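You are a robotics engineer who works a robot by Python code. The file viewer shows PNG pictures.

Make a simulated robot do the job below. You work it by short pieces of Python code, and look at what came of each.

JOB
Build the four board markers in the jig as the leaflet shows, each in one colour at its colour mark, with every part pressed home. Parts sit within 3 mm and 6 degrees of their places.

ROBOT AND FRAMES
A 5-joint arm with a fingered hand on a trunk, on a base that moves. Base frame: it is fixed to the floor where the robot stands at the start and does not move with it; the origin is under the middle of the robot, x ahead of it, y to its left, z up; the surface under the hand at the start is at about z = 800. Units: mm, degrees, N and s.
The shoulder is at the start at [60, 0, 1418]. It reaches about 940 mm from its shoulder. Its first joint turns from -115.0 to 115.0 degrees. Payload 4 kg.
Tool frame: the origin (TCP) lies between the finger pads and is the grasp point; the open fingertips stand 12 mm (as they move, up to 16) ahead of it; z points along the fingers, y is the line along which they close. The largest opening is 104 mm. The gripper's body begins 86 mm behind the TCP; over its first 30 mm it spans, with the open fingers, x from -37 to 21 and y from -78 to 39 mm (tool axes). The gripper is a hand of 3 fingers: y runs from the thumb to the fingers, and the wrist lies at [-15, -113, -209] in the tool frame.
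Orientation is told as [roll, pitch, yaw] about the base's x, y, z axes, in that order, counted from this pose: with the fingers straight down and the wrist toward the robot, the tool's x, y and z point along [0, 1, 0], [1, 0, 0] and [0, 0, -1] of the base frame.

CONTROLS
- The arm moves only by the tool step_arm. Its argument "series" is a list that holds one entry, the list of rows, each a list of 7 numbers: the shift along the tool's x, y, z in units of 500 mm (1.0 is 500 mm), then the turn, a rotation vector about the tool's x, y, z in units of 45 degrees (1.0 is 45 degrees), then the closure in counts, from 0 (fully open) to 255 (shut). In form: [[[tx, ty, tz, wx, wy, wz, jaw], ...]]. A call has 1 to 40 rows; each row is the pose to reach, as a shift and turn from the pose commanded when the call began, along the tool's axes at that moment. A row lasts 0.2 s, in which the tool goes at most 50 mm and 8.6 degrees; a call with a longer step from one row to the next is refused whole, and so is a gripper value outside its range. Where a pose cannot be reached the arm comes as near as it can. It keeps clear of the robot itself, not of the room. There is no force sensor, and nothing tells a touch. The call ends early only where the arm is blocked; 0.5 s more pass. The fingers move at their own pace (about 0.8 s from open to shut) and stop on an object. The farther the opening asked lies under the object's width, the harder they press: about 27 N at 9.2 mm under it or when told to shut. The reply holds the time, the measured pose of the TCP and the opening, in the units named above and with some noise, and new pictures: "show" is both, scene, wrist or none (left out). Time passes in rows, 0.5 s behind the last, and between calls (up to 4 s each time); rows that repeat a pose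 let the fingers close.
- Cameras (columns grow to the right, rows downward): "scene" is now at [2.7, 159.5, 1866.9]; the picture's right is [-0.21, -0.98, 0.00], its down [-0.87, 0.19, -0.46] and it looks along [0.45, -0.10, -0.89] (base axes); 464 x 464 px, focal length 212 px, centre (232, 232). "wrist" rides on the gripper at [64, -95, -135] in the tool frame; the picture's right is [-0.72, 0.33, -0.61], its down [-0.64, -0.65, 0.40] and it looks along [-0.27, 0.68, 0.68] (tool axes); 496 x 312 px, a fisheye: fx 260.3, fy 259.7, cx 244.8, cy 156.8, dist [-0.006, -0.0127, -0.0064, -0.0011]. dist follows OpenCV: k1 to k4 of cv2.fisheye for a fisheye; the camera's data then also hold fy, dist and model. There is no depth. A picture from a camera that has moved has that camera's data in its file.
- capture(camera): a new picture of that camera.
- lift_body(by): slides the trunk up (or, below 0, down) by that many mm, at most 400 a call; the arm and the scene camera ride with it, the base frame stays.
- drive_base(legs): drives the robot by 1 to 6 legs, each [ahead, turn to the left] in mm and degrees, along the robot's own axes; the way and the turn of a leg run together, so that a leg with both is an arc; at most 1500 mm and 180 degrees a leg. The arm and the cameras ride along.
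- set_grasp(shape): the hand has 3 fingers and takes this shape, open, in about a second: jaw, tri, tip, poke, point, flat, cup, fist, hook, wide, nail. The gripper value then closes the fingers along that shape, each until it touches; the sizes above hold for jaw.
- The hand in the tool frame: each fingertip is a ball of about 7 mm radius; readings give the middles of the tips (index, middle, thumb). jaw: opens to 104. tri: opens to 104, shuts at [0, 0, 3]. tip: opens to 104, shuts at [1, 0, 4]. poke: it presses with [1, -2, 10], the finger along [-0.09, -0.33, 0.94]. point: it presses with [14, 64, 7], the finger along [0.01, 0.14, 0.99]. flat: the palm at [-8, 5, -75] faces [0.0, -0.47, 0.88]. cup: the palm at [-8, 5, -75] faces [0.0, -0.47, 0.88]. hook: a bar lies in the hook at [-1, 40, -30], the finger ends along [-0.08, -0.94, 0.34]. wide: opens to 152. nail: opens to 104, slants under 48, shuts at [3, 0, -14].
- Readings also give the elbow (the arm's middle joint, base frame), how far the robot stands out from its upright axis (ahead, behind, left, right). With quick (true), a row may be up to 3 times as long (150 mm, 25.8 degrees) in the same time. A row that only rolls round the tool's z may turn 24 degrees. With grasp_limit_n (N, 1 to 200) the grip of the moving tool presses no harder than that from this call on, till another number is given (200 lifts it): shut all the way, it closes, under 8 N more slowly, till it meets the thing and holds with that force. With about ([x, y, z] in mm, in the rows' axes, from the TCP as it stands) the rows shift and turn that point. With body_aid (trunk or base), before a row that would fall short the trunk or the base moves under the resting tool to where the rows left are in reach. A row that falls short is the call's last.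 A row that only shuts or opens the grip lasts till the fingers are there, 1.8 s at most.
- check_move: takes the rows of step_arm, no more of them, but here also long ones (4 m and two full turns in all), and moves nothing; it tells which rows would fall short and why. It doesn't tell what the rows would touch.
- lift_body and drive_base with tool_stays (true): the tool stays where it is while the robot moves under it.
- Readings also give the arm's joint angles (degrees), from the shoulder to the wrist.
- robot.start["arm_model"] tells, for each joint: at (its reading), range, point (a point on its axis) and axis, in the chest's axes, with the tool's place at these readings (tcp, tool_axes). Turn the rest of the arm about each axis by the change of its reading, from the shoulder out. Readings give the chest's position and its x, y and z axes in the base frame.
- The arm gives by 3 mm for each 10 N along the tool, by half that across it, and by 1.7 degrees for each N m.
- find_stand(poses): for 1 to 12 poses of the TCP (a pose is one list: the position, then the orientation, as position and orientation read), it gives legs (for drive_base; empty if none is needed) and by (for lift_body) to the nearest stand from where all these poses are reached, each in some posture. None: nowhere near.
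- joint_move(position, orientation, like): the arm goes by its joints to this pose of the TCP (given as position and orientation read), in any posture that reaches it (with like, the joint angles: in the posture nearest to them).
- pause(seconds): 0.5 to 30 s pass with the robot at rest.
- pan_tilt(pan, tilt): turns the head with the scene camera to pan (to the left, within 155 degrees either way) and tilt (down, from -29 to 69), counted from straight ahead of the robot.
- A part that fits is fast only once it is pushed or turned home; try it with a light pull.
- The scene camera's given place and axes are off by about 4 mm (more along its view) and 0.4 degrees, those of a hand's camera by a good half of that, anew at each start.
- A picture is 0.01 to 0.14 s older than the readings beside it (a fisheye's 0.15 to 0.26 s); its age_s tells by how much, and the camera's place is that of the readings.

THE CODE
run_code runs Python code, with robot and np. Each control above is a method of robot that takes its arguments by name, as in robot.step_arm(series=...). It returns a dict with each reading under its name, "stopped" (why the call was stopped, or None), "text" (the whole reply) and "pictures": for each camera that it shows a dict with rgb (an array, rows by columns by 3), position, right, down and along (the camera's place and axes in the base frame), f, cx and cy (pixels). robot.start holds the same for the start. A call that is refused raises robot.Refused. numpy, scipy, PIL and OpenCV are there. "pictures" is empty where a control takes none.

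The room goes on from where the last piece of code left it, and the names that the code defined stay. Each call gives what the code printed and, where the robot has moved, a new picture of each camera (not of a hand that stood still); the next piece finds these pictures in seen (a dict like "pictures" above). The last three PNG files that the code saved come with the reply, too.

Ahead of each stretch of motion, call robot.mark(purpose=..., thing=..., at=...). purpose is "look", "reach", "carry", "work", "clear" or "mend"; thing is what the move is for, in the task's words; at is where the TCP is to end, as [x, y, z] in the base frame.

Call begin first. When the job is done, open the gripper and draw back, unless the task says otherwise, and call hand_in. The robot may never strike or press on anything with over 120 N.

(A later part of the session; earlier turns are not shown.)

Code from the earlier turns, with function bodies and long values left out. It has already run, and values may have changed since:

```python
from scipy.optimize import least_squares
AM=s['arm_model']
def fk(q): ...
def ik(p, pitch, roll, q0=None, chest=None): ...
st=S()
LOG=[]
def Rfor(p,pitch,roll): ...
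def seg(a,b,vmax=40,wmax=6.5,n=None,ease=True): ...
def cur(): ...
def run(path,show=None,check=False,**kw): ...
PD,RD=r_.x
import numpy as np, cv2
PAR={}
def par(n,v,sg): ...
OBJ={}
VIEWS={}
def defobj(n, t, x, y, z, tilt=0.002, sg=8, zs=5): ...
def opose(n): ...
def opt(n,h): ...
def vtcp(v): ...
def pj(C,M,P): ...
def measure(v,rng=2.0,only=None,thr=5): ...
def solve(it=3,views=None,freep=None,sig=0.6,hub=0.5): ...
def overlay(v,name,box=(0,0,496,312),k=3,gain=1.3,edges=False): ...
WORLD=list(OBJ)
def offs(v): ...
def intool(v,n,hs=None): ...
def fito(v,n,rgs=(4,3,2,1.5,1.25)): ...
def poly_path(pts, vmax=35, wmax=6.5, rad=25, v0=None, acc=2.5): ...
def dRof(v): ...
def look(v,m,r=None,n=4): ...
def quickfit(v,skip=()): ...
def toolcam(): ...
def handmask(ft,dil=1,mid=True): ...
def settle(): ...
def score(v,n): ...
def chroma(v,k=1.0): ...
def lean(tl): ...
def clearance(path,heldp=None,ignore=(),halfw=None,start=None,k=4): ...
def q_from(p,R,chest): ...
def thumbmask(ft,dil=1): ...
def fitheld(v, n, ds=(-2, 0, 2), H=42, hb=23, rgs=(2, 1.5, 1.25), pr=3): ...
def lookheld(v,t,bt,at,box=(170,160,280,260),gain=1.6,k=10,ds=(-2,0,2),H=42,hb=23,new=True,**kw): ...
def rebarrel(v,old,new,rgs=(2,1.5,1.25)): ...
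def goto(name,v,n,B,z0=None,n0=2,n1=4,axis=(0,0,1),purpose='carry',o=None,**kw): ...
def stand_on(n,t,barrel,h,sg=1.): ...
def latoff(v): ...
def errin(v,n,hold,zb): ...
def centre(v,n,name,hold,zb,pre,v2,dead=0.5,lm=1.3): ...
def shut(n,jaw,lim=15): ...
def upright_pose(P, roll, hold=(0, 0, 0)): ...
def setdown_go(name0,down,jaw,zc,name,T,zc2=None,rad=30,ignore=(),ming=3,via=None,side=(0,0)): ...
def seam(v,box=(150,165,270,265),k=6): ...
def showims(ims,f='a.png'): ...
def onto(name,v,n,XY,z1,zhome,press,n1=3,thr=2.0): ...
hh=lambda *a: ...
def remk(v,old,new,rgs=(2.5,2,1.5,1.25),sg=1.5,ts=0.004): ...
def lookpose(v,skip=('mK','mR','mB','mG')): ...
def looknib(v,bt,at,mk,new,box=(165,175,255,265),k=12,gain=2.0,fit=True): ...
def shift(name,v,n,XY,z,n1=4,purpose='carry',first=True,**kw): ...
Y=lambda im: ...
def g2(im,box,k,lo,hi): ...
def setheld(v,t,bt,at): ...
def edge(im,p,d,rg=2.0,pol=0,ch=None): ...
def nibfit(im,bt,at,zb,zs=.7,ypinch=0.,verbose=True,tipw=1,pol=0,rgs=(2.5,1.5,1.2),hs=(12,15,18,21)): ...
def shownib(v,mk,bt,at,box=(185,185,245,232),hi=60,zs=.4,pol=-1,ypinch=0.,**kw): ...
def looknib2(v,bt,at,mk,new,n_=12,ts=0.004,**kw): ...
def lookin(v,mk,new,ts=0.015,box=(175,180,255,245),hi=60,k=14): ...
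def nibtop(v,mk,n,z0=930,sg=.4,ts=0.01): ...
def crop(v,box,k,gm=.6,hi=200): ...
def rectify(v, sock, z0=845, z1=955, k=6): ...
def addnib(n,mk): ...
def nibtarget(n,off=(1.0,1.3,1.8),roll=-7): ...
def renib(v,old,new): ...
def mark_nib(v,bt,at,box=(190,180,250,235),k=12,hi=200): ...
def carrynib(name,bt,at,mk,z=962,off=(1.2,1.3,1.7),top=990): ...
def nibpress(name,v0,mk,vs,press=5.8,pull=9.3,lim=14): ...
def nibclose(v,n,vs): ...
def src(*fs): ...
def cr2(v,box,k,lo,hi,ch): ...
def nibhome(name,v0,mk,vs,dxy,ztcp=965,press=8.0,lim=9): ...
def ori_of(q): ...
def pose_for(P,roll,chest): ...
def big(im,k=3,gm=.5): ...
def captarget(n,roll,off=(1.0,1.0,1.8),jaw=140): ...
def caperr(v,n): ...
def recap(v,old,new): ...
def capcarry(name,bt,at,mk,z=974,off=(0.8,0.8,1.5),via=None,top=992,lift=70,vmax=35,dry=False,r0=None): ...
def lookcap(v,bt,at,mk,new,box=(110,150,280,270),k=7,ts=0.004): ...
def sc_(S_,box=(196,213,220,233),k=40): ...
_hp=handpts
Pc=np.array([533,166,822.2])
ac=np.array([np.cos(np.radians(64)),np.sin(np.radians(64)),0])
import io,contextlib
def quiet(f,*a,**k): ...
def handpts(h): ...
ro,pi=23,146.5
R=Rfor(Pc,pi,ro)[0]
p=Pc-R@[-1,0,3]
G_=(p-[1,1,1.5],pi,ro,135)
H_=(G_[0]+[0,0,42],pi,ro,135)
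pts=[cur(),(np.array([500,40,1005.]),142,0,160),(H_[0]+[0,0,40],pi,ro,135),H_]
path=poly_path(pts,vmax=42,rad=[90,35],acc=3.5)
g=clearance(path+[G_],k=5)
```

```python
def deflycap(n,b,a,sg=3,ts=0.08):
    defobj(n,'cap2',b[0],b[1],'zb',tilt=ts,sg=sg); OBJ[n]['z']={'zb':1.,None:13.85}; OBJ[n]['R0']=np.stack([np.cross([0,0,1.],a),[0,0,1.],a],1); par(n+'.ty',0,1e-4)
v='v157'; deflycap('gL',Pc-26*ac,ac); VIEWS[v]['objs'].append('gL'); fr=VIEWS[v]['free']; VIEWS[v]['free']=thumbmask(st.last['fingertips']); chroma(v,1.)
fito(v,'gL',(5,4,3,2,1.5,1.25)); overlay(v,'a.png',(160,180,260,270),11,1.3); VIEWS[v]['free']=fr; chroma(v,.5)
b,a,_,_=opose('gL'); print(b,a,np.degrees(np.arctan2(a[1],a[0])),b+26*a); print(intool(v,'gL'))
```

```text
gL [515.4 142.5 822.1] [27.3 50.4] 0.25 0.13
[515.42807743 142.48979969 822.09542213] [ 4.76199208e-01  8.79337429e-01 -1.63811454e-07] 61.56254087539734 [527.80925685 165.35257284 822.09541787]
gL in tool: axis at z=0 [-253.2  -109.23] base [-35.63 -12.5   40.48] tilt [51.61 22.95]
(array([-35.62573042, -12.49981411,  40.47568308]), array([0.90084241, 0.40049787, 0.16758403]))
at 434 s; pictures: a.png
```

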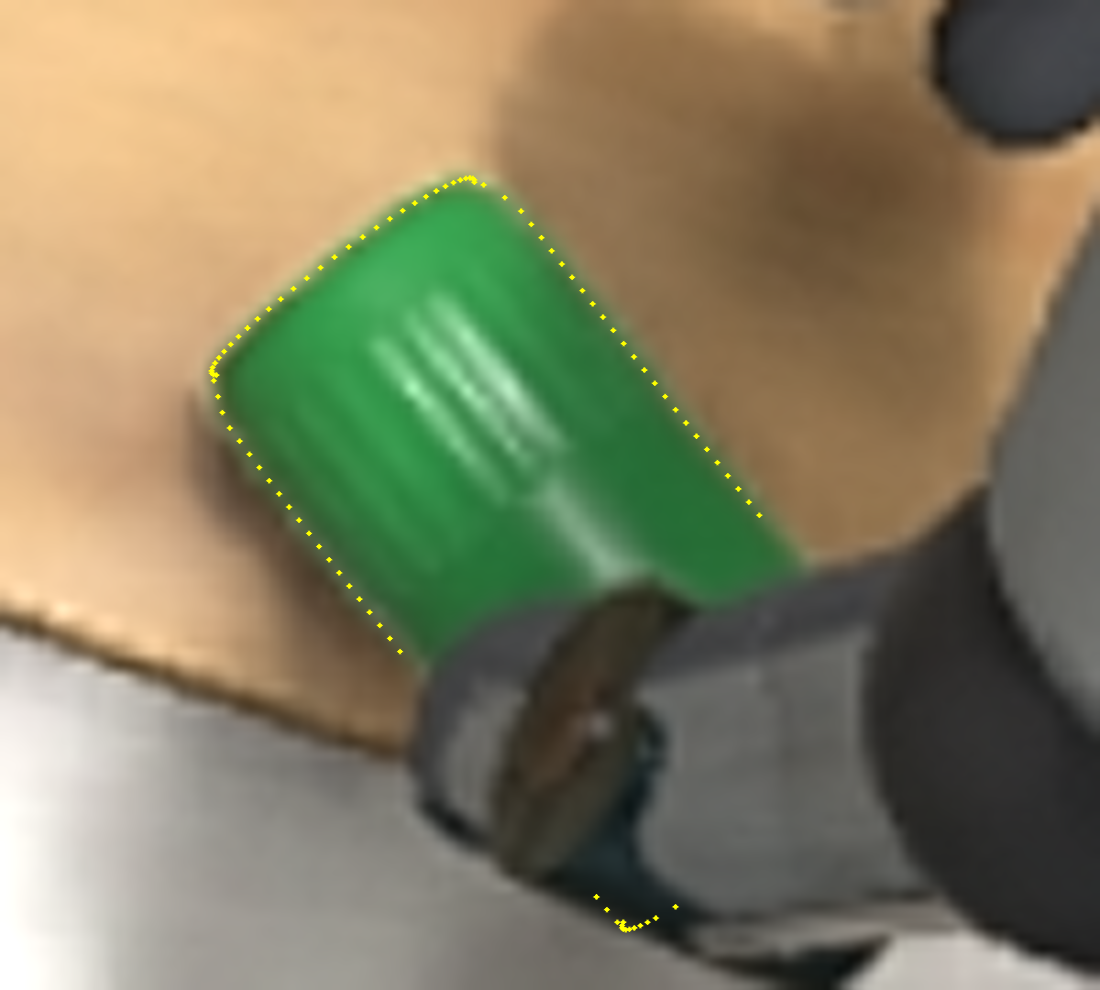

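```python
C,M=toolcam(); Wc=np.array([-15,-113,-209.]); Rt=np.array(AM['tool_axes']); hax=Rt@np.array(AM['axis'][6]); print(hax, Rt@(np.array(AM['point'][6])-AM['tcp']))
def ringfit(px):
    e1=np.array([1.,0,0]); e1-=hax*(e1@hax); e2=np.cross(hax,e1); ph=np.linspace(-2,2,800)
    def f(x):
        P=Wc+hax*x[0]+x[1]*(np.cos(ph)[:,None]*e1+np.sin(ph)[:,None]*e2); uv=pj(C,M,P); return [np.min(np.linalg.norm(uv-np.array(u)/3,axis=1)) for u in px]
    s=min((least_squares(f,[s0,r0],diff_step=1e-2) for s0 in (70,90,110) for r0 in (25,35,45)),key=lambda s:s.cost); return s.x,s.fun.round(1)
print(ringfit([(1365,462),(1320,497),(1275,580),(1245,670),(1215,760),(1200,880)]))
print(ringfit([(1440,430),(1370,490),(1310,600),(1265,720),(1235,830),(1228,900)]))
for pi,ro in ((146.5,23),(144.5,23),(145,20)):
    P_=b+a*31; R=Rfor(P_,pi,ro)[0]; p=P_-R@[0,-1.5,2.7]; R=Rfor(p,pi,ro)[0]; N_=R.T@(opt('jnK3',34)-p)-Wc; s_=N_@hax
    print(pi,ro,'nib: along',round(s_,1),'radial',round(np.linalg.norm(N_-s_*hax),1),'tips bottom',[(p+R@t)[2].round(1)-7 for t in ([6,28,3.8],[-11,28,4.3],[0,-29,3])],'beta',np.degrees(np.arcsin(R[:,1]@a)).round(1))
```

```text
[-2.2400000e-06  6.0177392e-01  7.9866816e-01] [ -15.10554  -71.39745 -153.31002]
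(array([103.61776787,  25.27686259]), array([0.1, 1.1, 0.5, 1.3, 0.2, 0.9]))
(array([97.33325536, 28.68432005]), array([0.1, 2.2, 0.8, 1.6, 1.2, 0.7]))
146.5 23 nib: along 48.2 radial 57.6 tips bottom [np.float64(812.5), np.float64(808.3), np.float64(817.4)] beta 24.0
144.5 23 nib: along 47.4 radial 51.2 tips bottom [np.float64(813.5), np.float64(809.2), np.float64(816.5)] beta 24.2
145 20 nib: along 47.5 radial 54.6 tips bottom [np.float64(813.4), np.float64(809.5), np.float64(816.5)] beta 26.7
at 434 s; pictures: none, as the robot has not moved
```

```python
pi,ro=145.3,23; P_=b+a*31; dR=dRof('v157'); R=Rfor(P_,pi,ro)[0]@dR; p=P_-R@[0,-1.5,2.7]; off=offs('v157'); off[2]=1.8
G_=(p-off,pi,ro,148); path=poly_path([cur(),(G_[0]+[0,0,24],pi,ro,140),G_],vmax=12,rad=10,acc=2); print(len(path),G_); clearance(path)
robot.mark(purpose='mend',thing='green cap',at=G_[0].tolist()); run(path); settle()
v='v158'; look(v,handmask(st.last['fingertips']),n=6); quickfit(v); print(offs(v))
deflycap('gL2',b,a,sg=1.5,ts=.03); VIEWS[v]['objs'].append('gL2'); fr=VIEWS[v]['free']; VIEWS[v]['free']=thumbmask(st.last['fingertips']); chroma(v,1.)
fito(v,'gL2',(3,2,1.5,1.25)); overlay(v,'a.png',(170,150,280,270),9,1.5); VIEWS[v]['free']=fr; chroma(v,.5)
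bt,at=intool(v,'gL2'); print(bt+31*at,at,opose('gL2')[0]-b)
```

```text
6 (array([529.80551721, 167.58917732, 822.80596562]), 145.3, 23, 148)
gaps [('jnK3', 9.2, 'hand19', [530.0, 168.0, 823.0]), ('mK14', 16.2, 'hand16', [530.0, 168.0, 823.0]), ('hbK', 37.3, 'hand1', [530.0, 168.0, 823.0]), ('hbB', 49.2, 'hand6', [530.0, 168.0, 823.0])]
{'time_s': 435.3, 'position': [533.2, 169.0, 823.7], 'orientation': [13.0, 4.2, -4.1], 'width': 43.8, 'joint angles': [-14.1, 93.1, 0.0, 70.5, 0.0, -18.5, 22.9], 'chest position': [-89.4, 0.0, 1418.5], 'stopped': None}
  err [3.4 1.4 0.9] [ 0.1 -0.2  0.2]
settled 435.8 [532.8, 168.6, 823.5] [13.0, 4.2, -4.1] 43.8 [[6.1, 29.1, 3.9], [-11.0, 29.0, 4.5], [0.9, -30.0, 2.7]]
{'v158': 0.22}
v158 dpose [0.8, -0.29, 0.35] [ 0.04 -0.01 -0.05] offs [3.45 1.23 1.87]
[3.44888833 1.22675224 1.87268221]
gL2 [516.3 142.1 822.1] [26.4 50.9] 0.32 0.16
gL2 in tool: axis at z=0 [-14.26  -8.75] base [-27.92 -14.73  -2.73] tilt [51.64 22.59]
[ 0.01300568 -2.5132635   2.85078482] [0.90120714 0.39421236 0.18006196] [ 0.90993279 -0.34746835  0.        ]
at 436 s; pictures: scene, wrist, a.png
```

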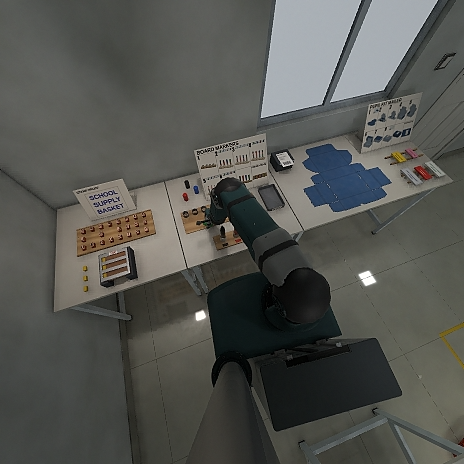

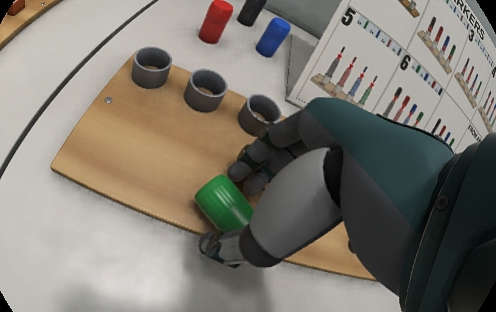

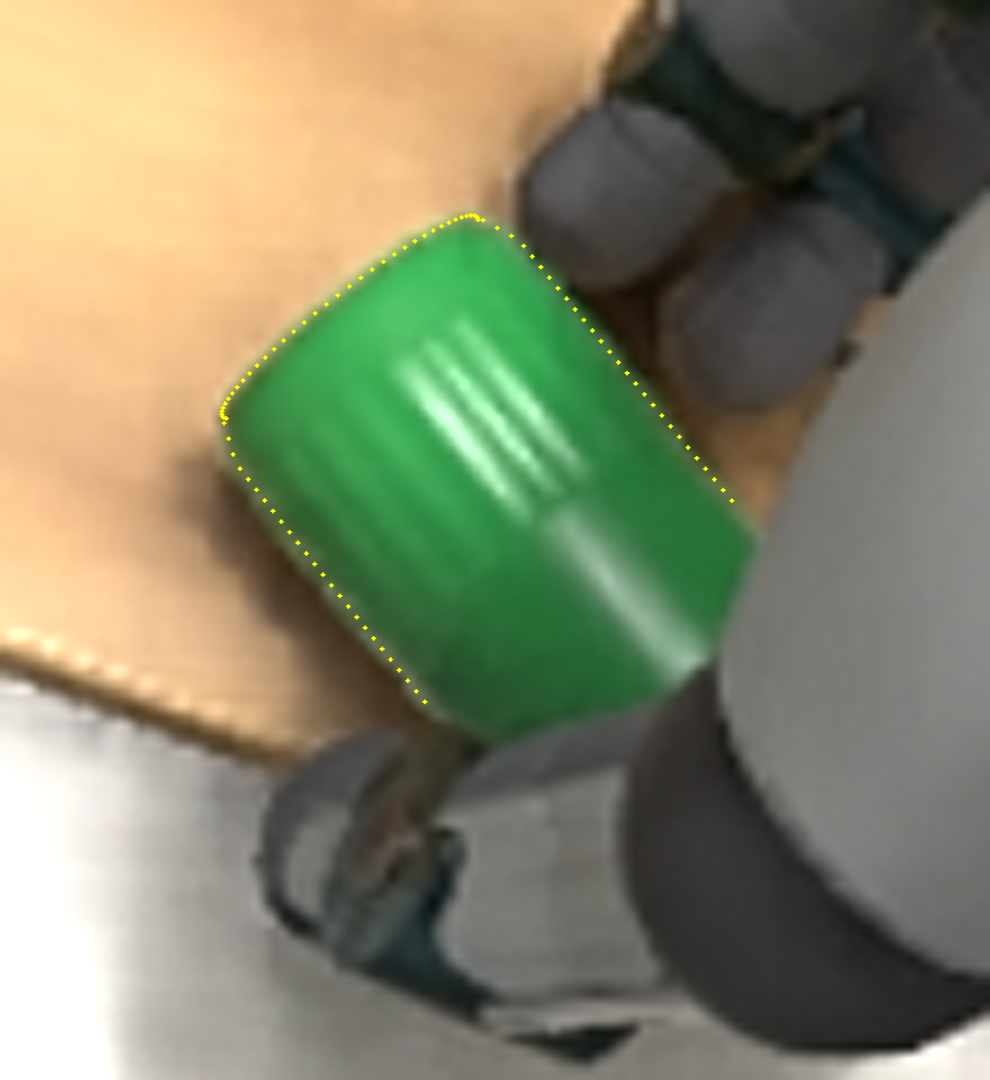

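```python
tgt=st.p-2.2*a+[0,0,-0.2]; robot.mark(purpose='mend',thing='green cap',at=tgt.tolist())
r=run([(tgt,st.pitch,st.roll,j) for j in (156,168,178,188,197,197)],grasp_limit_n=12); settle()
def lookany(v,bt,at,box=(170,150,280,270),k=9,starts=((0,0),),sg=2.,ts=.15):
    n='H'+v; look(v,handmask(st.last['fingertips']),n=6); quickfit(v,[m for m in WORLD if m[0] in 'mj']); p,R=vtcp(v); V=VIEWS[v]; fr=V['free']; V['free']=thumbmask(st.last['fingertips']); V['free2']=V['free']; chroma(v,1.); res=[]
    for b_,a_ in starts:
        b=p+R@b_; a=R@a_; a=a/np.linalg.norm(a); defobj(n,'cap2',b[0],b[1],b[2],tilt=ts,sg=sg,zs=sg); e=np.cross([0.3,1,0.1],a); e/=np.linalg.norm(e); OBJ[n]['R0']=np.stack([e,np.cross(a,e),a],1)
        if n not in V['objs']: V['objs'].append(n)
        for rg in (3,2,1.5,1.25): measure(v,rg,only=[n]); solve(2,views=[v],freep=lambda k:k.startswith(n+'.'))
        res.append((score(v,n),OBJ[n]['R0'],{k:PAR[k] for k in PAR if k.startswith(n+'.')}))
    res.sort(key=lambda r:-r[0]); print([round(r[0],1) for r in res]); OBJ[n]['R0']=res[0][1]; PAR.update(res[0][2]); overlay(v,'a.png',box,k,1.5); V['free']=fr; chroma(v,.5)
    b,a,_,_=opose(n); bt,at=R.T@(b-p),R.T@a; print('bt',bt.round(2),'at',at.round(3),'axis at x=0',(bt-at*bt[0]/at[0]).round(2),'world',b.round(1),a.round(3)); return bt,at
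S_=[]
for be in (23,15,8,0,-6):
    a_=np.array([1,np.tan(np.radians(be)),0.17]); a_/=np.linalg.norm(a_); S_.append((np.array([0,-1.5*be/23,2.8])-29.5*a_,a_))
bt,at=lookany('v159',bt,at,starts=S_)
```

```text
{'time_s': 437.7, 'position': [529.6, 166.6, 824.1], 'orientation': [13.0, 4.2, -4.5], 'width': 25.7, 'joint angles': [-13.9, 92.8, 0.0, 71.4, 0.0, -19.1, 23.2], 'chest position': [-89.3, -0.1, 1418.5], 'stopped': None}
  err [0.8 0.9 1.5] [ 0.1 -0.2 -0. ]
settled 438.2 [529.6, 166.7, 824.1] [13.0, 4.2, -4.5] 25.8 [[5.8, 20.0, 5.0], [-10.7, 18.6, 3.2], [1.3, -19.4, 3.1]]
{'v159': 0.21}
v159 dpose [0.41, -0.34, 0.07] [ 0.01  0.04 -0.  ] offs [1.98 1.42 2.51]
[np.float64(92.2), np.float64(87.7), np.float64(53.0), np.float64(37.8), np.float64(12.3)]
bt [-27.32  -3.57  -5.84] at [0.974 0.064 0.217] axis at x=0 [ 0.   -1.76  0.26] world [525.  139.5 824.8] [0.143 0.99  0.006]
at 438 s; pictures: scene, wrist, a.png
```

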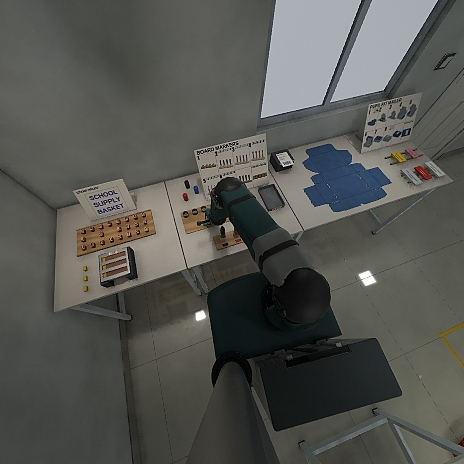

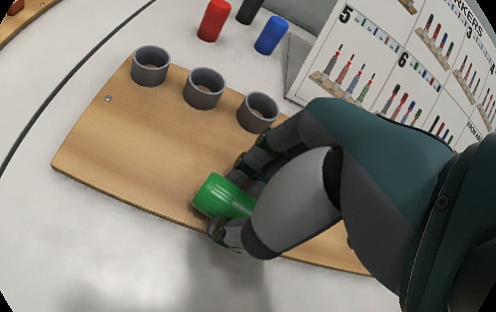

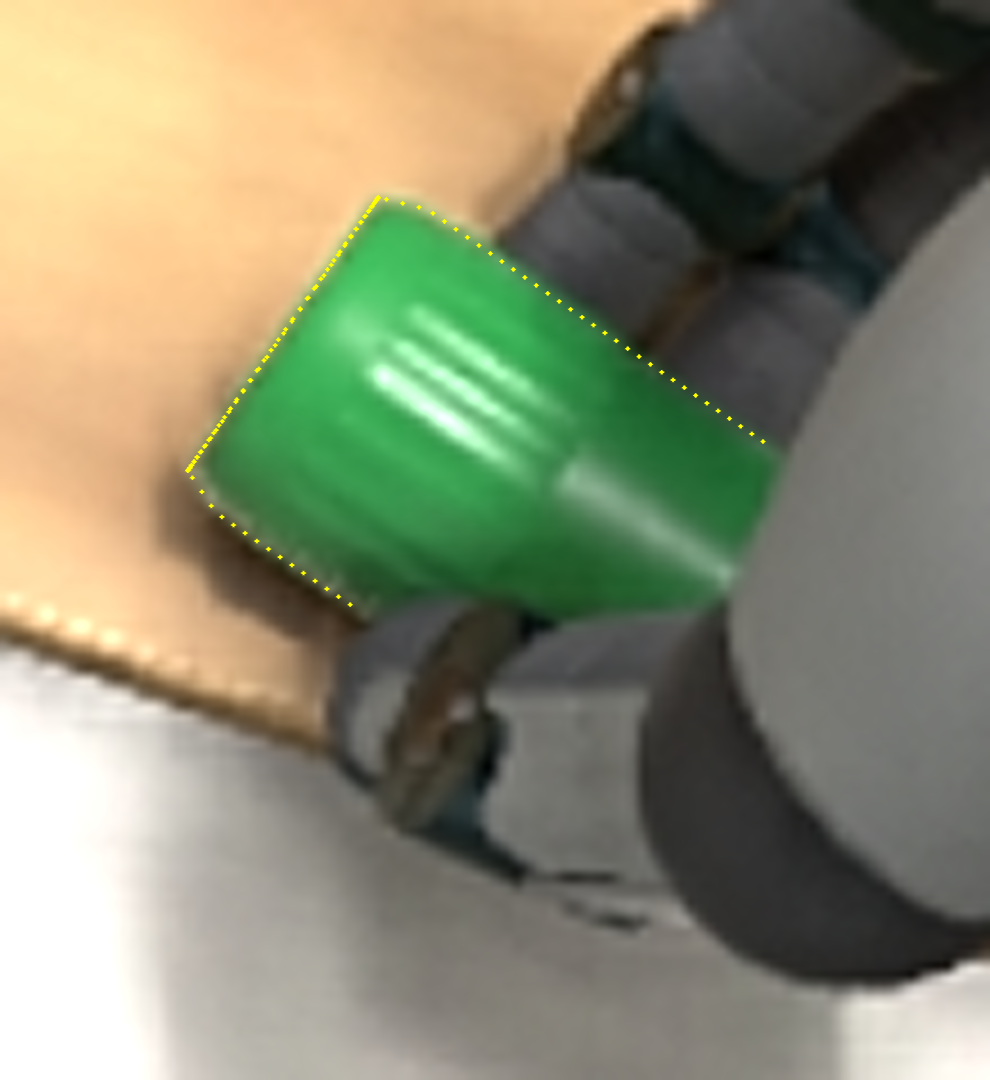

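```python
C,M=toolcam(); P0=bt+28*at; dr=(P0-C)/np.linalg.norm(P0-C); bt=bt+dr*(0.3-P0[1])/dr[1]; print(bt,bt+29*at)
M_=opt('mG6',136.4)
for a_ in (at,np.array([.99,0,.14]),np.array([1,0,0.05])):
  for z in (921,975,1000):
    def f(x):
        q=[x[0],x[1],0,x[2],0,x[3]-x[1]-x[2],x[4]]; p,R,_=fk(q); return np.r_[p+st.chest+R@bt-np.r_[M_[:2],z],(R@a_)[:2]*300]
    x=least_squares(f,[14,110,80,85,95]).x; print(a_.round(2),z,x.round(1),'q6',round(x[3]-x[1]-x[2],1))
print(st.last['trunk travel left (down, up)'])
```

```text
[-28.6737036   -1.50376964  -2.81312575] [-0.42862797  0.36442034  3.48969653]
[0.97 0.06 0.22] 921 [ 19.  115.5  75.3  77.7  94.7] q6 -113.1
[0.97 0.06 0.22] 975 [ 19.  105.9  89.1  77.7  94.7] q6 -117.3
[0.97 0.06 0.22] 1000 [ 19.  101.7  94.7  77.7  94.7] q6 -118.7
[0.99 0.   0.14] 921 [ 19.  111.3  81.9  83.6  94.9] q6 -109.7
[0.99 0.   0.14] 975 [ 19.  102.1  94.7  83.6  94.9] q6 -113.2
[0.99 0.   0.14] 1000 [19.  97.9 99.9 83.6 94.9] q6 -114.3
[1.   0.   0.05] 921 [ 19.  108.1  86.7  87.7  91.7] q6 -107.0
[1.   0.   0.05] 975 [19.  99.  98.7 87.7 91.7] q6 -110.0
[1.   0.   0.05] 1000 [ 19.   94.9 103.7  87.7  91.7] q6 -110.9
[-931.0, 59.0]
at 438 s; pictures: none, as the robot has not moved
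```

```python
def lift(by,purpose,name):
    c0=np.array(st.last['chest position']); robot.mark(purpose=purpose,thing=name,at=(st.p+[0,0,by]).tolist()); r=robot.lift_body(by=float(by)); st.last=r
    d=np.array(r['chest position'])-c0; print(r['time_s'],'chest moved',d.round(1),r['stopped'],r['position'],r['width'],r['fingertips'],r['trunk travel left (down, up)'])
    dz_=by if abs(d[2]-by)<1.5 else d[2]; st.p=st.p+[0,0,dz_]; st.chest=st.chest+[0,0,dz_]; return r
lift(55,'mend','green cap'); settle()
def fixdepth(bt,at,y0=0.3,s=28):
    C,M=toolcam(); P0=bt+s*at; dr=(P0-C)/np.linalg.norm(P0-C); b=bt+dr*(y0-P0[1])/dr[1]; print('with y fixed: bt',b.round(2),'axis at x=0',(b-at*b[0]/at[0]).round(2)); return b
b2,a2=lookany('v160',bt,at,starts=[(bt,at)],sg=1.,ts=.06); b2=fixdepth(b2,a2); print(offs('v160'))
```

```text
439.4 chest moved [-1.3  0.3 55.4] None [530.5, 167.0, 880.0] 24.8 [[5.8, 20.0, 5.0], [-10.7, 18.6, 3.2], [1.2, -17.9, 2.0]] [-986.0, 4.0]
settled 439.9 [530.6, 167.0, 880.3] [13.0, 4.3, -4.6] 23.7 [[6.4, 19.2, 4.2], [-11.5, 18.4, 4.3], [1.2, -19.9, 2.7]]
{'v160': 0.22}
v160 dpose [1.1, -0.52, -0.32] [0.04 0.   0.01] offs [1.74 1.51 2.3 ]
[np.float64(99.1)]
bt [-27.71  -2.22  -2.99] at [0.975 0.076 0.208] axis at x=0 [ 0.   -0.05  2.93] world [525.9 139.8 876.7] [0.155 0.988 0.014]
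with y fixed: bt [-27.96  -1.83  -2.43] axis at x=0 [0.   0.35 3.54]
[1.7418786  1.50595067 2.2978719 ]
at 440 s; pictures: scene, wrist, a.png
```

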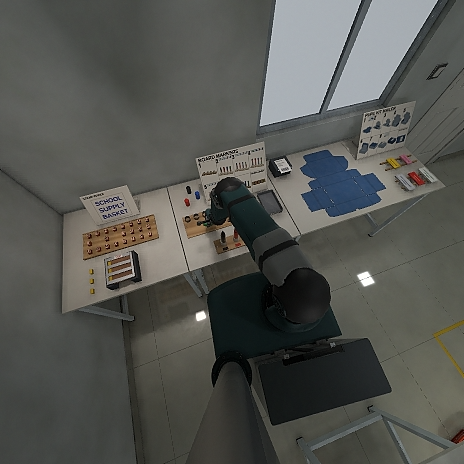

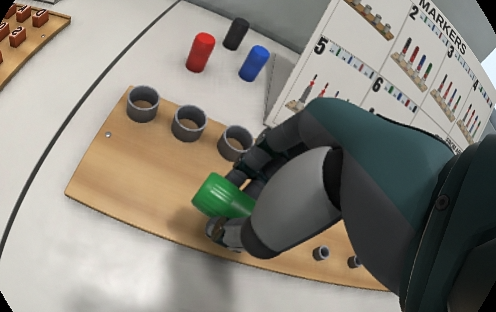

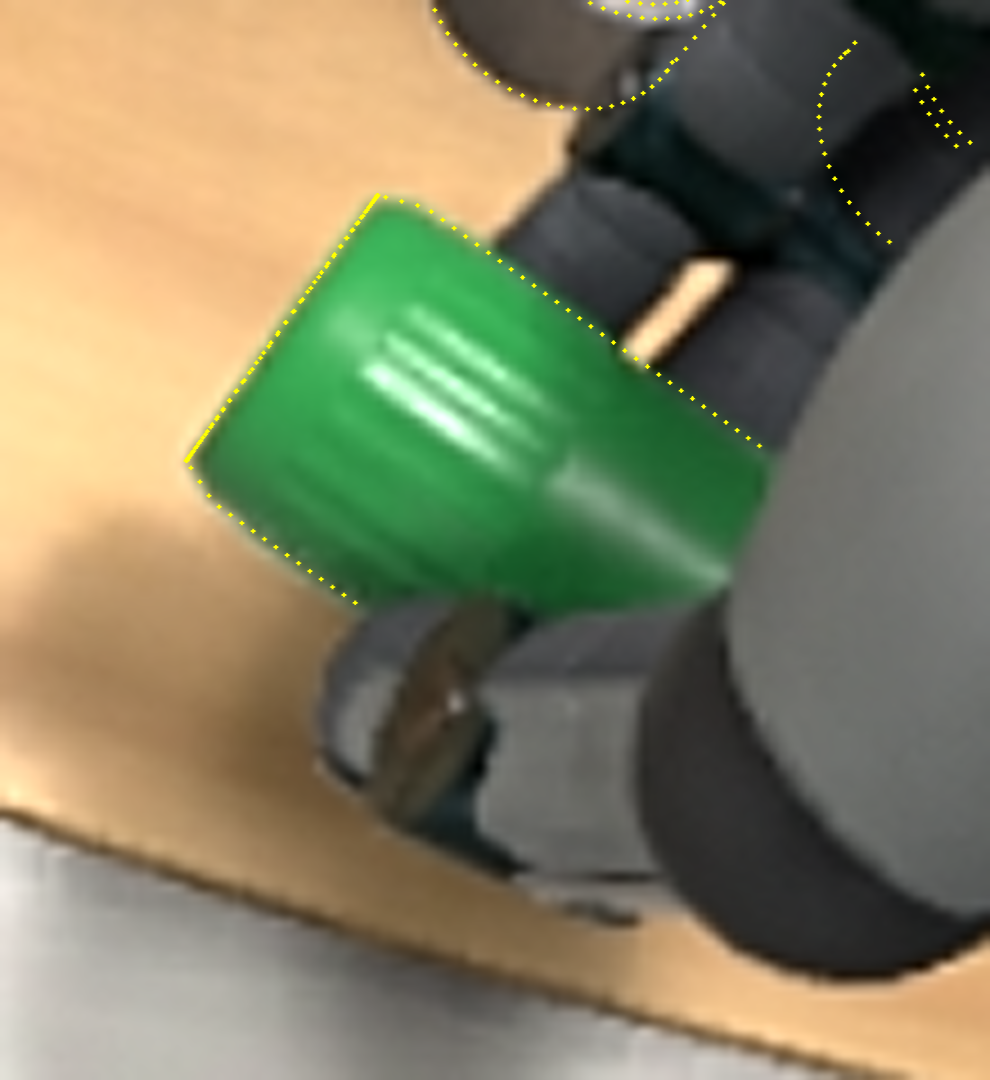

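```python
bt,at=b2,a2
def solve_place(bt,at,B,axis=(0,0,1),dR=None):
    bt=np.array(bt,float); at=np.array(at,float); B=np.array(B,float); dR=np.eye(3) if dR is None else dR
    def f(x):
        q=[x[0],x[1],0,x[2],0,x[3]-x[1]-x[2],x[4]]; p,R,_=fk(q); R=R@dR
        return np.r_[p+st.chest+R@bt-B,((R@at)-axis)[:2]*300]
    pi0,ro0=(85,92) if at[0]>.7 else (PD,-7)
    q0=ik(B+[0,0,30],pi0,ro0,chest=st.chest)[0]
    x=least_squares(f,[q0[0],q0[1],q0[3],pi0,ro0]).x; q=[x[0],x[1],0,x[2],0,x[3]-x[1]-x[2],x[4]]
    return fk(q)[0]+st.chest,x[3],x[4]
M_=opt('mG5',136.4); p,pi,ro=solve_place(bt,at,np.r_[M_[:2],974]); pi+=1.0; j=st.jaw; T=(p-[1,1,1.5],pi,ro,j); print(T,Rfor(*T[:3])[1].round(1))
pts=[cur(),(np.array([525,160,985.]),138,32,j),(np.array([480,-10,1050.]),106,72,j),(T[0]+[0,0,26],pi+3,ro-1,j),T]
path=poly_path(pts,vmax=36,wmax=6.5,rad=[50,70,22],acc=3.5); g=clearance(path,(bt,at,52,14),halfw=13,k=8); print(len(path))
for x in path: print(np.round(x[0]),round(x[1]),round(x[2]),Rfor(*x[:3])[1].round()[[0,1,3,5]])
run(path,check=True);
```

```text
(array([ 441.40135638, -125.91939011, 1000.40712054]), np.float64(78.75294446218649), np.float64(93.76969221021638), 197) [  19.1  115.5    0.    75.7    0.  -112.4   93.8]
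gaps [('jnG2', 6.6, 'part', [441.0, -126.0, 1000.0]), ('mG6', 23.5, 'part', [441.0, -126.0, 1000.0]), ('jnK3', 44.9, 'hand16', [529.0, 166.0, 880.0]), ('jnB2', 45.4, 'part', [459.0, -72.0, 1037.0]), ('jnB2', 51.3, 'hand9', [441.0, -126.0, 1000.0]), ('mK14', 51.4, 'hand15', [529.0, 166.0, 880.0]), ('mB5', 55.0, 'part', [441.0, -126.0, 1000.0]), ('jnR2', 56.1, 'part', [494.0, 42.0, 1030.0])]
24
[529. 165. 883.] 145 23 [-14.  92.  73. -20.]
[528. 165. 898.] 144 25 [-14.  89.  77. -22.]
[527. 163. 924.] 142 27 [-13.  85.  82. -26.]
[525. 159. 958.] 139 30 [-13.  80.  90. -31.]
[522. 146. 981.] 136 35 [-12.  77.  96. -37.]
[517. 131. 994.] 133 39 [-10.  76. 100. -43.]
[ 513.  115. 1002.] 130 43 [ -8.  76. 103. -50.]
[ 509.   99. 1008.] 126 46 [ -7.  77. 105. -55.]
[ 505.   83. 1015.] 123 50 [ -5.  77. 107. -61.]
[ 500.   66. 1021.] 120 54 [ -3.  78. 109. -67.]
[ 496.   50. 1027.] 117 58 [ -1.  80. 110. -72.]
[ 492.   34. 1032.] 114 61 [  0.  81. 110. -77.]
[ 487.   18. 1036.] 111 65 [  2.  83. 110. -82.]
[ 483.    2. 1040.] 108 69 [  4.  85. 110. -87.]
[ 478.  -14. 1041.] 105 72 [  6.  88. 109. -91.]
[ 473.  -30. 1042.] 102 75 [  8.  90. 107. -96.]
[ 468.  -47. 1041.] 98 79 [  10.   93.  105. -100.]
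[ 462.  -64. 1039.] 95 82 [  12.   96.  102. -103.]
[ 457.  -80. 1036.] 91 85 [  14.  100.   98. -107.]
[ 451.  -97. 1032.] 88 88 [  16.  103.   94. -109.]
[ 446. -113. 1028.] 84 90 [  18.  106.   90. -112.]
[ 442. -123. 1019.] 81 93 [  19.  110.   84. -113.]
[ 441. -126. 1006.] 79 94 [  19.  114.   78. -113.]
[ 441. -126. 1000.] 79 94 [  19.  116.   76. -112.]
every row is in reach
fingertips at the last pose, as now bent (base frame): [[450.0, -142.0, 1010.0], [454.0, -142.0, 993.0], [439.0, -106.0, 1002.0]]
at 440 s; pictures: scene, wrist
```

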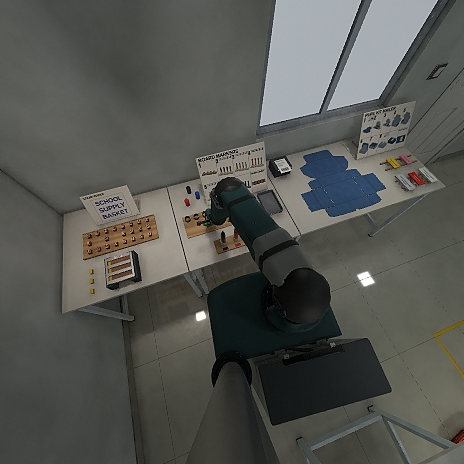

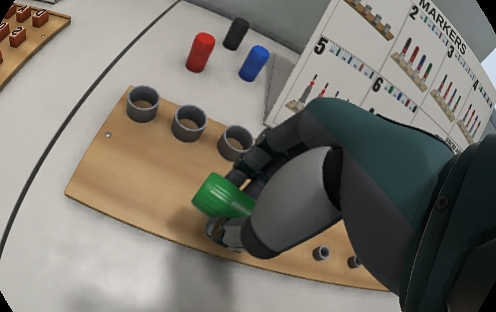

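```python
T=(T[0]+[0,0,2],)+T[1:]; pts[-1]=T
path=poly_path(pts,vmax=36,wmax=6.5,rad=[50,70,22],acc=3.5)
robot.mark(purpose='carry',thing='green cap',at=T[0].tolist()); run(path); settle()
b2,a2=lookany('v161',bt,at,starts=[(bt,at)],sg=1.,ts=.06); b2=fixdepth(b2,a2); print(offs('v161')); overlay('v161','b.png')
```

```text
{'time_s': 445.1, 'position': [443.5, -125.6, 1002.3], 'orientation': [101.5, -3.6, -72.1], 'width': 24.9, 'joint angles': [18.9, 115.3, 0.0, 75.8, 0.0, -112.4, 93.9], 'chest position': [-90.8, -0.0, 1473.9], 'stopped': None}
  err [ 2.1  0.3 -0.1] [ 0.2 -0.2  0. ]
settled 445.6 [443.5, -125.6, 1002.2] [101.3, -3.7, -72.0] 24.9 [[5.0, 18.8, 3.9], [-11.5, 18.4, 4.3], [1.2, -19.9, 2.7]]
{'v161': 0.26}
v161 dpose [0.33, -0.75, 0.18] [-0.09  0.03 -0.04] offs [ 0.9  -0.35  1.25]
[np.float64(80.8)]
bt [-28.33  -3.9   -2.97] at [0.975 0.096 0.199] axis at x=0 [ 0.   -1.12  2.8 ] world [ 444.2 -123.5  975.1] [ 0.011 -0.027  1.   ]
with y fixed: bt [-29.34  -2.38  -0.72] axis at x=0 [0.   0.5  5.26]
[ 0.89665513 -0.3527626   1.24544957]
at 446 s; pictures: scene, wrist, a.png, b.png
```

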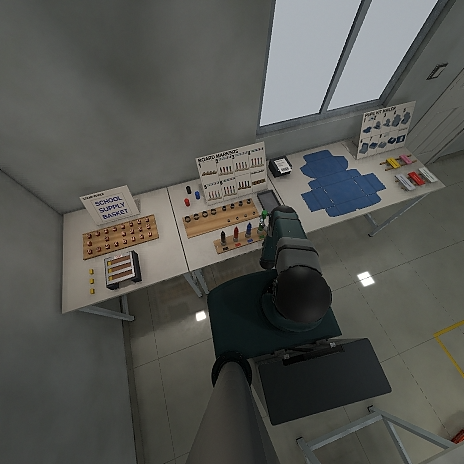

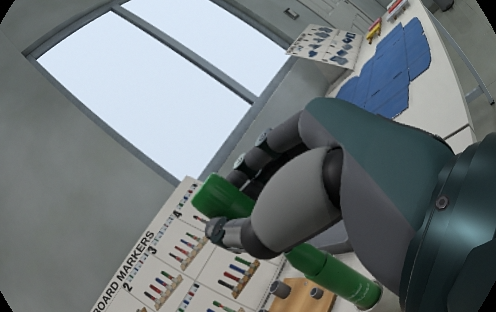

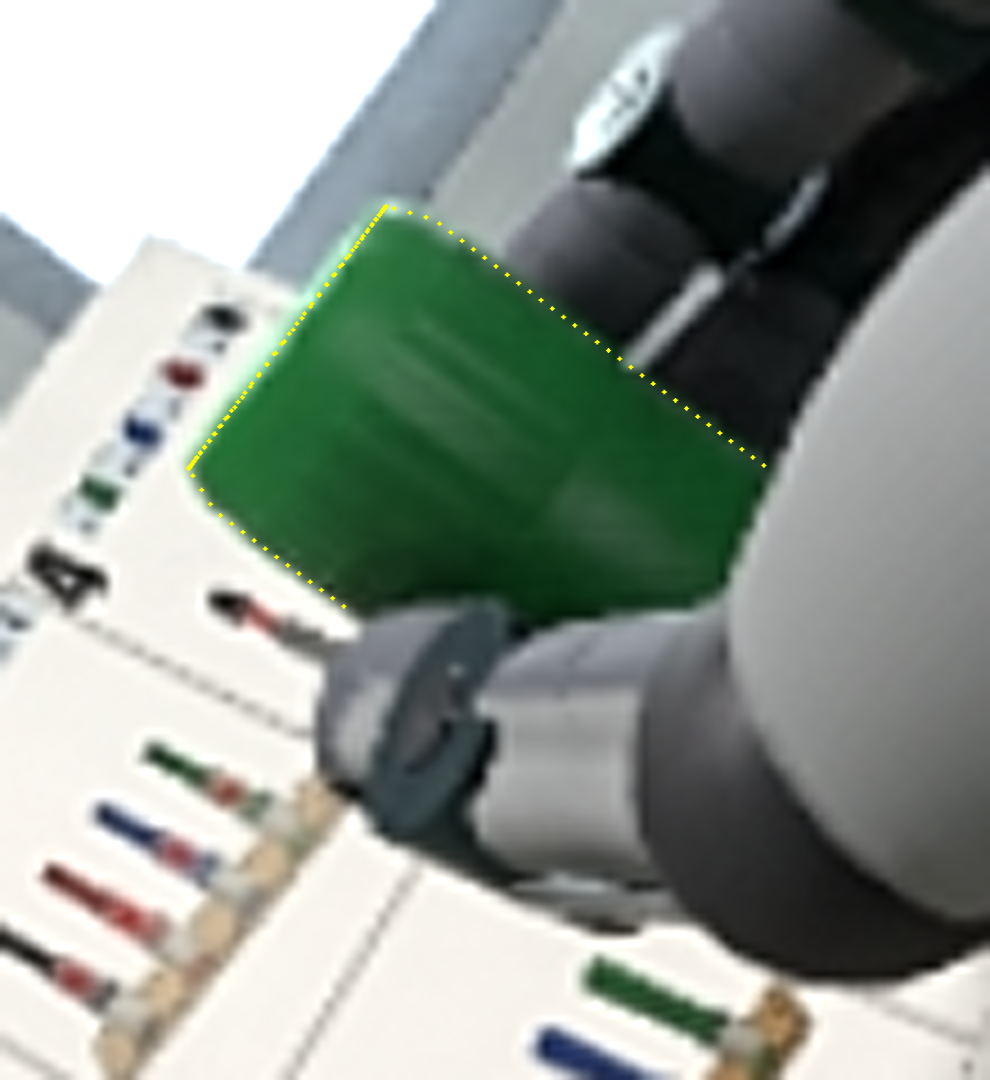

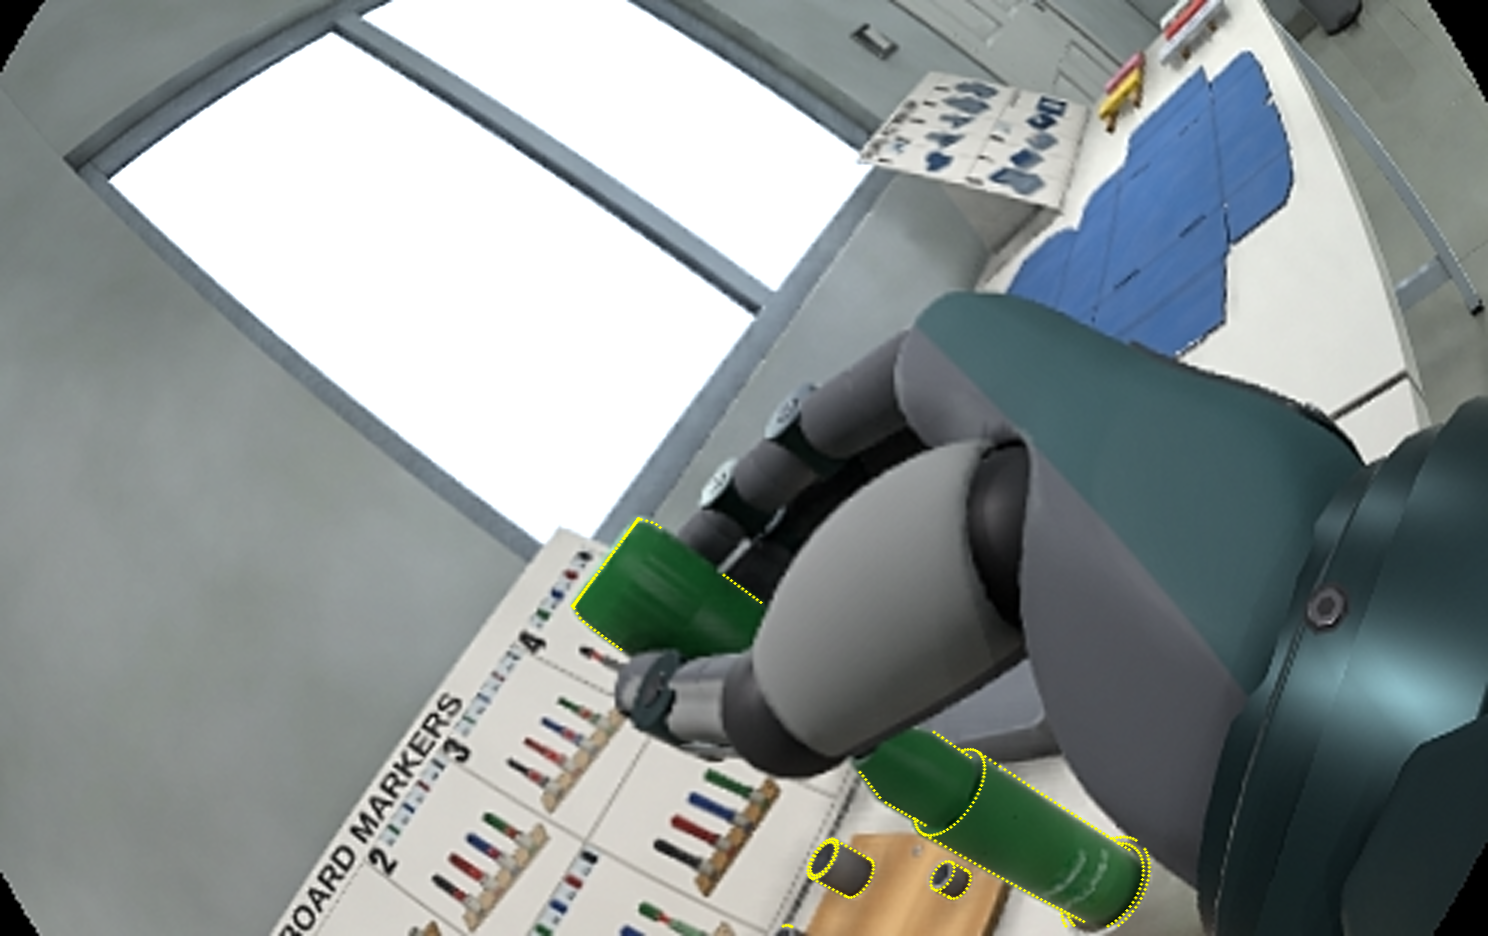

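```python
bt=(b2+np.array([-28.33,-3.9,-2.97]))/2; at=(a2+at)/2; at/=np.linalg.norm(at)
v='v161'; off=offs(v); dR=dRof(v); M_=np.array([445.8,-124.2])
p,pi,ro=solve_place(bt,at,np.r_[M_,926],dR=dR); B=(p-off,pi,ro,st.jaw); p2,pi2,ro2=solve_place(bt,at,np.r_[M_,960],dR=dR); A=(p2-off,(pi2+st.pitch)/2,ro2,st.jaw); print(st.p,A,B)
path=poly_path([cur(),A,B],vmax=8,rad=8,acc=2); print(len(path))
robot.mark(purpose='carry',thing='green cap',at=B[0].tolist()); run(path); settle()
b2,a2=lookany('v162',bt,at,starts=[(bt,at)],sg=1.,ts=.06); print(offs('v162')); overlay('v162','b.png',(180,160,400,312),6,1.8)
```

```text
[ 441.40135638 -125.91939011 1002.40712054] (array([ 441.21992971, -125.73290251,  987.51967018]), np.float64(78.25811554007711), np.float64(93.09205368354603), np.float64(197.0)) (array([ 441.21991309, -125.73287004,  953.51967018]), np.float64(77.76328652251051), np.float64(93.09205371739857), np.float64(197.0))
9
{'time_s': 447.8, 'position': [442.1, -125.2, 954.3], 'orientation': [101.6, -4.5, -71.9], 'width': 24.9, 'joint angles': [18.8, 125.6, 0.0, 59.6, 0.0, -107.3, 93.4], 'chest position': [-90.8, -0.0, 1473.9], 'stopped': None}
  err [0.9 0.5 0.8] [0.4 0.2 0.4]
settled 448.3 [442.0, -125.3, 954.4] [101.6, -4.5, -71.9] 24.9 [[5.0, 18.8, 3.9], [-11.5, 18.4, 4.3], [1.2, -19.9, 2.7]]
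{'v162': 0.18}
v162 dpose [0.41, -0.17, 0.33] [-0.    0.05 -0.04] offs [0.32 0.37 2.08]
[np.float64(84.2)]
bt [-28.37  -3.98  -2.85] at [0.975 0.098 0.199] axis at x=0 [ 0.   -1.14  2.93] world [ 443.8 -122.8  927. ] [ 0.003 -0.019  1.   ]
[0.32126632 0.36971361 2.0800716 ]
at 448 s; pictures: scene, wrist, a.png, b.png
```

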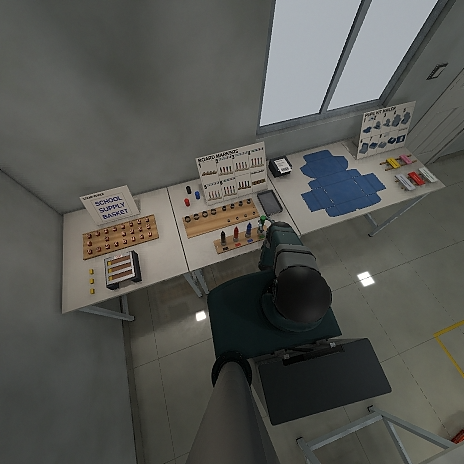

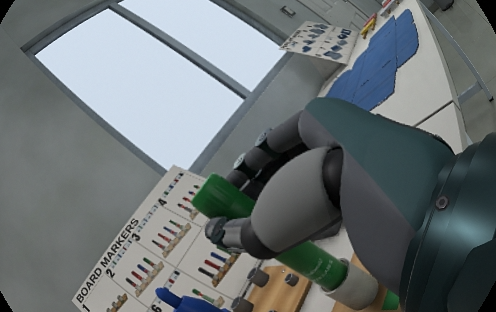

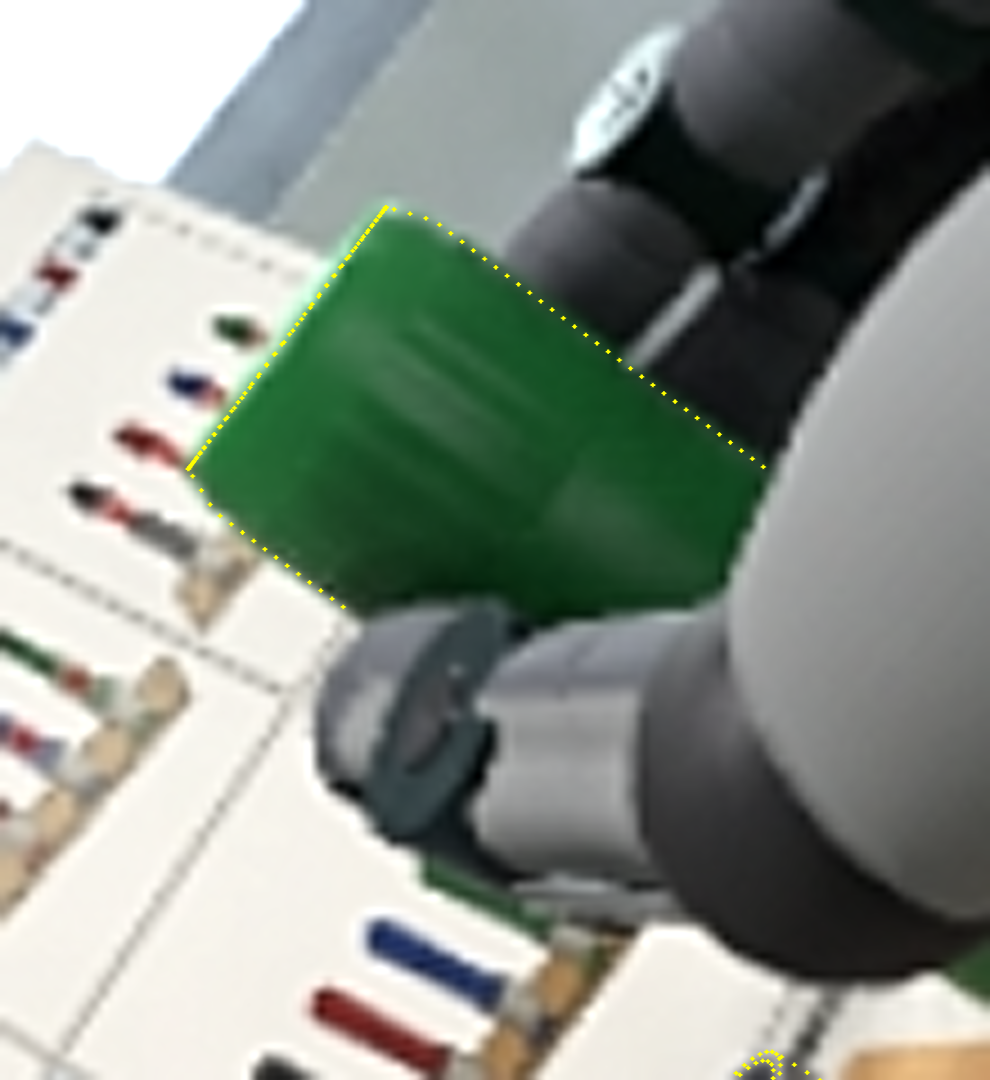

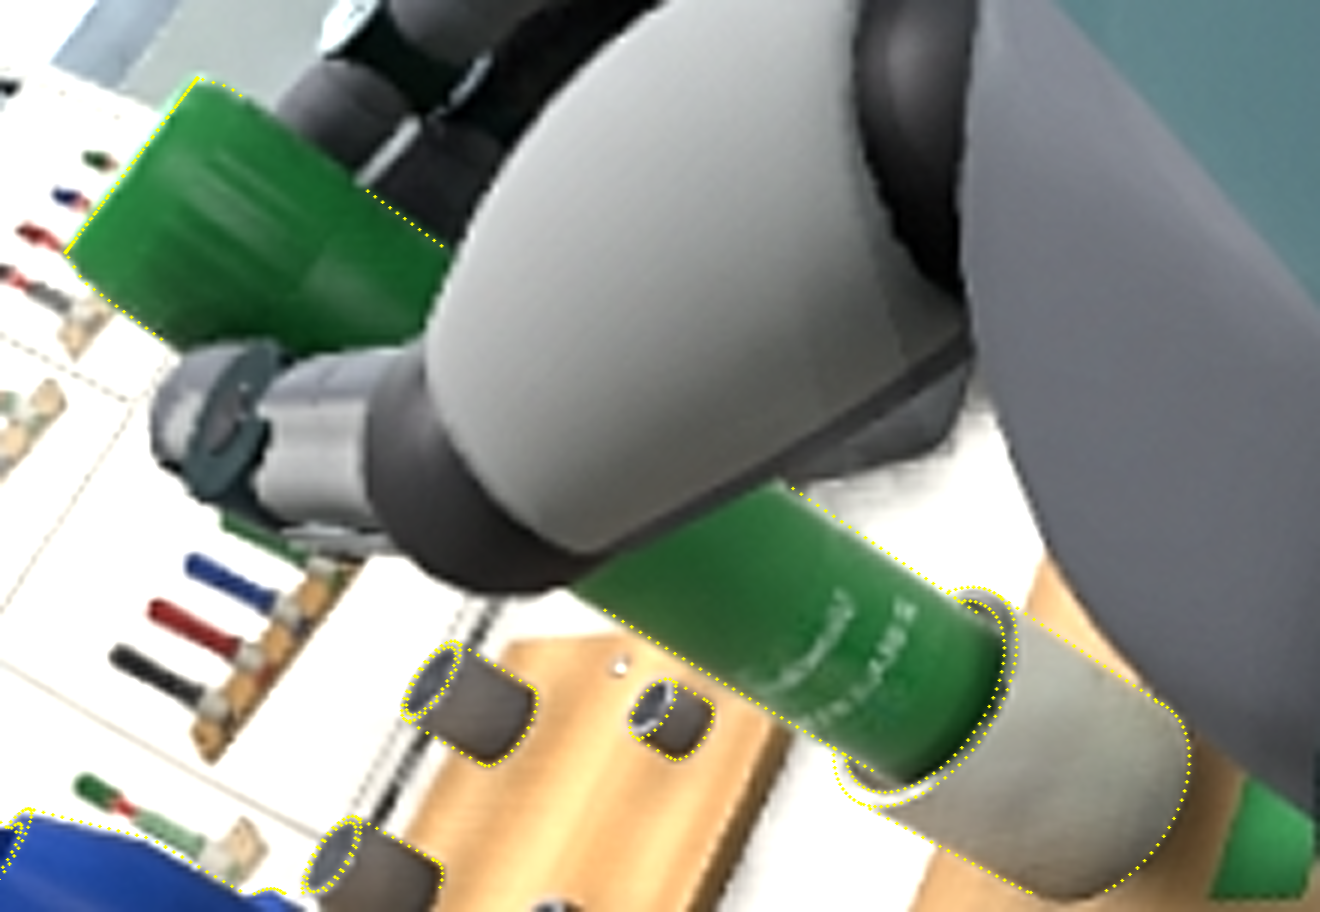

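```python
tgt=st.p+[0.3,0,-10.5]; robot.mark(purpose='work',thing='green cap',at=tgt.tolist())
A=(st.p+[0.3,0,-4],st.pitch,st.roll,203)
r=run(seg(cur(),A,n=2)+seg(A,(tgt,st.pitch,st.roll,205),n=3),grasp_limit_n=20); settle()
b2,a2=lookany('v163',bt,at,starts=[(bt,at),(bt+2*at,at),(bt+4*at,at)],sg=1.,ts=.06); print(offs('v163'),vtcp('v163')[0]); showims([rectify(v,'mG6',z0=835,z1=900,k=8) for v in ('v162','v163')],'b.png')
```

```text
{'time_s': 449.8, 'position': [442.1, -125.3, 944.9], 'orientation': [101.9, -4.6, -72.1], 'width': 23.6, 'joint angles': [18.9, 128.0, 0.0, 55.4, 0.0, -105.6, 93.5], 'chest position': [-89.3, 0.7, 1473.3], 'stopped': None}
  err [0.6 0.4 1.9] [ 0.4 -0.2  0.2]
settled 450.3 [442.1, -125.2, 944.9] [101.9, -4.6, -72.1] 24.7 [[5.9, 19.9, 3.8], [-11.5, 18.4, 4.3], [3.0, -17.8, 1.8]]
{'v163': 0.28}
v163 dpose [0.14, -0.75, 0.48] [-0.07 -0.07 -0.  ] offs [ 0.91 -0.44  3.  ]
[np.float64(85.6), np.float64(85.6), np.float64(29.3)]
bt [-24.68  -2.3   -2.46] at [0.979 0.074 0.19 ] axis at x=0 [ 0.   -0.45  2.34] world [ 444.9 -125.1  921.3] [-0.019  0.002  1.   ]
[ 0.91182769 -0.44257458  2.9963001 ] [ 442.43174078 -126.17544462  946.01597028]
at 450 s; pictures: scene, wrist, a.png, b.png
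```

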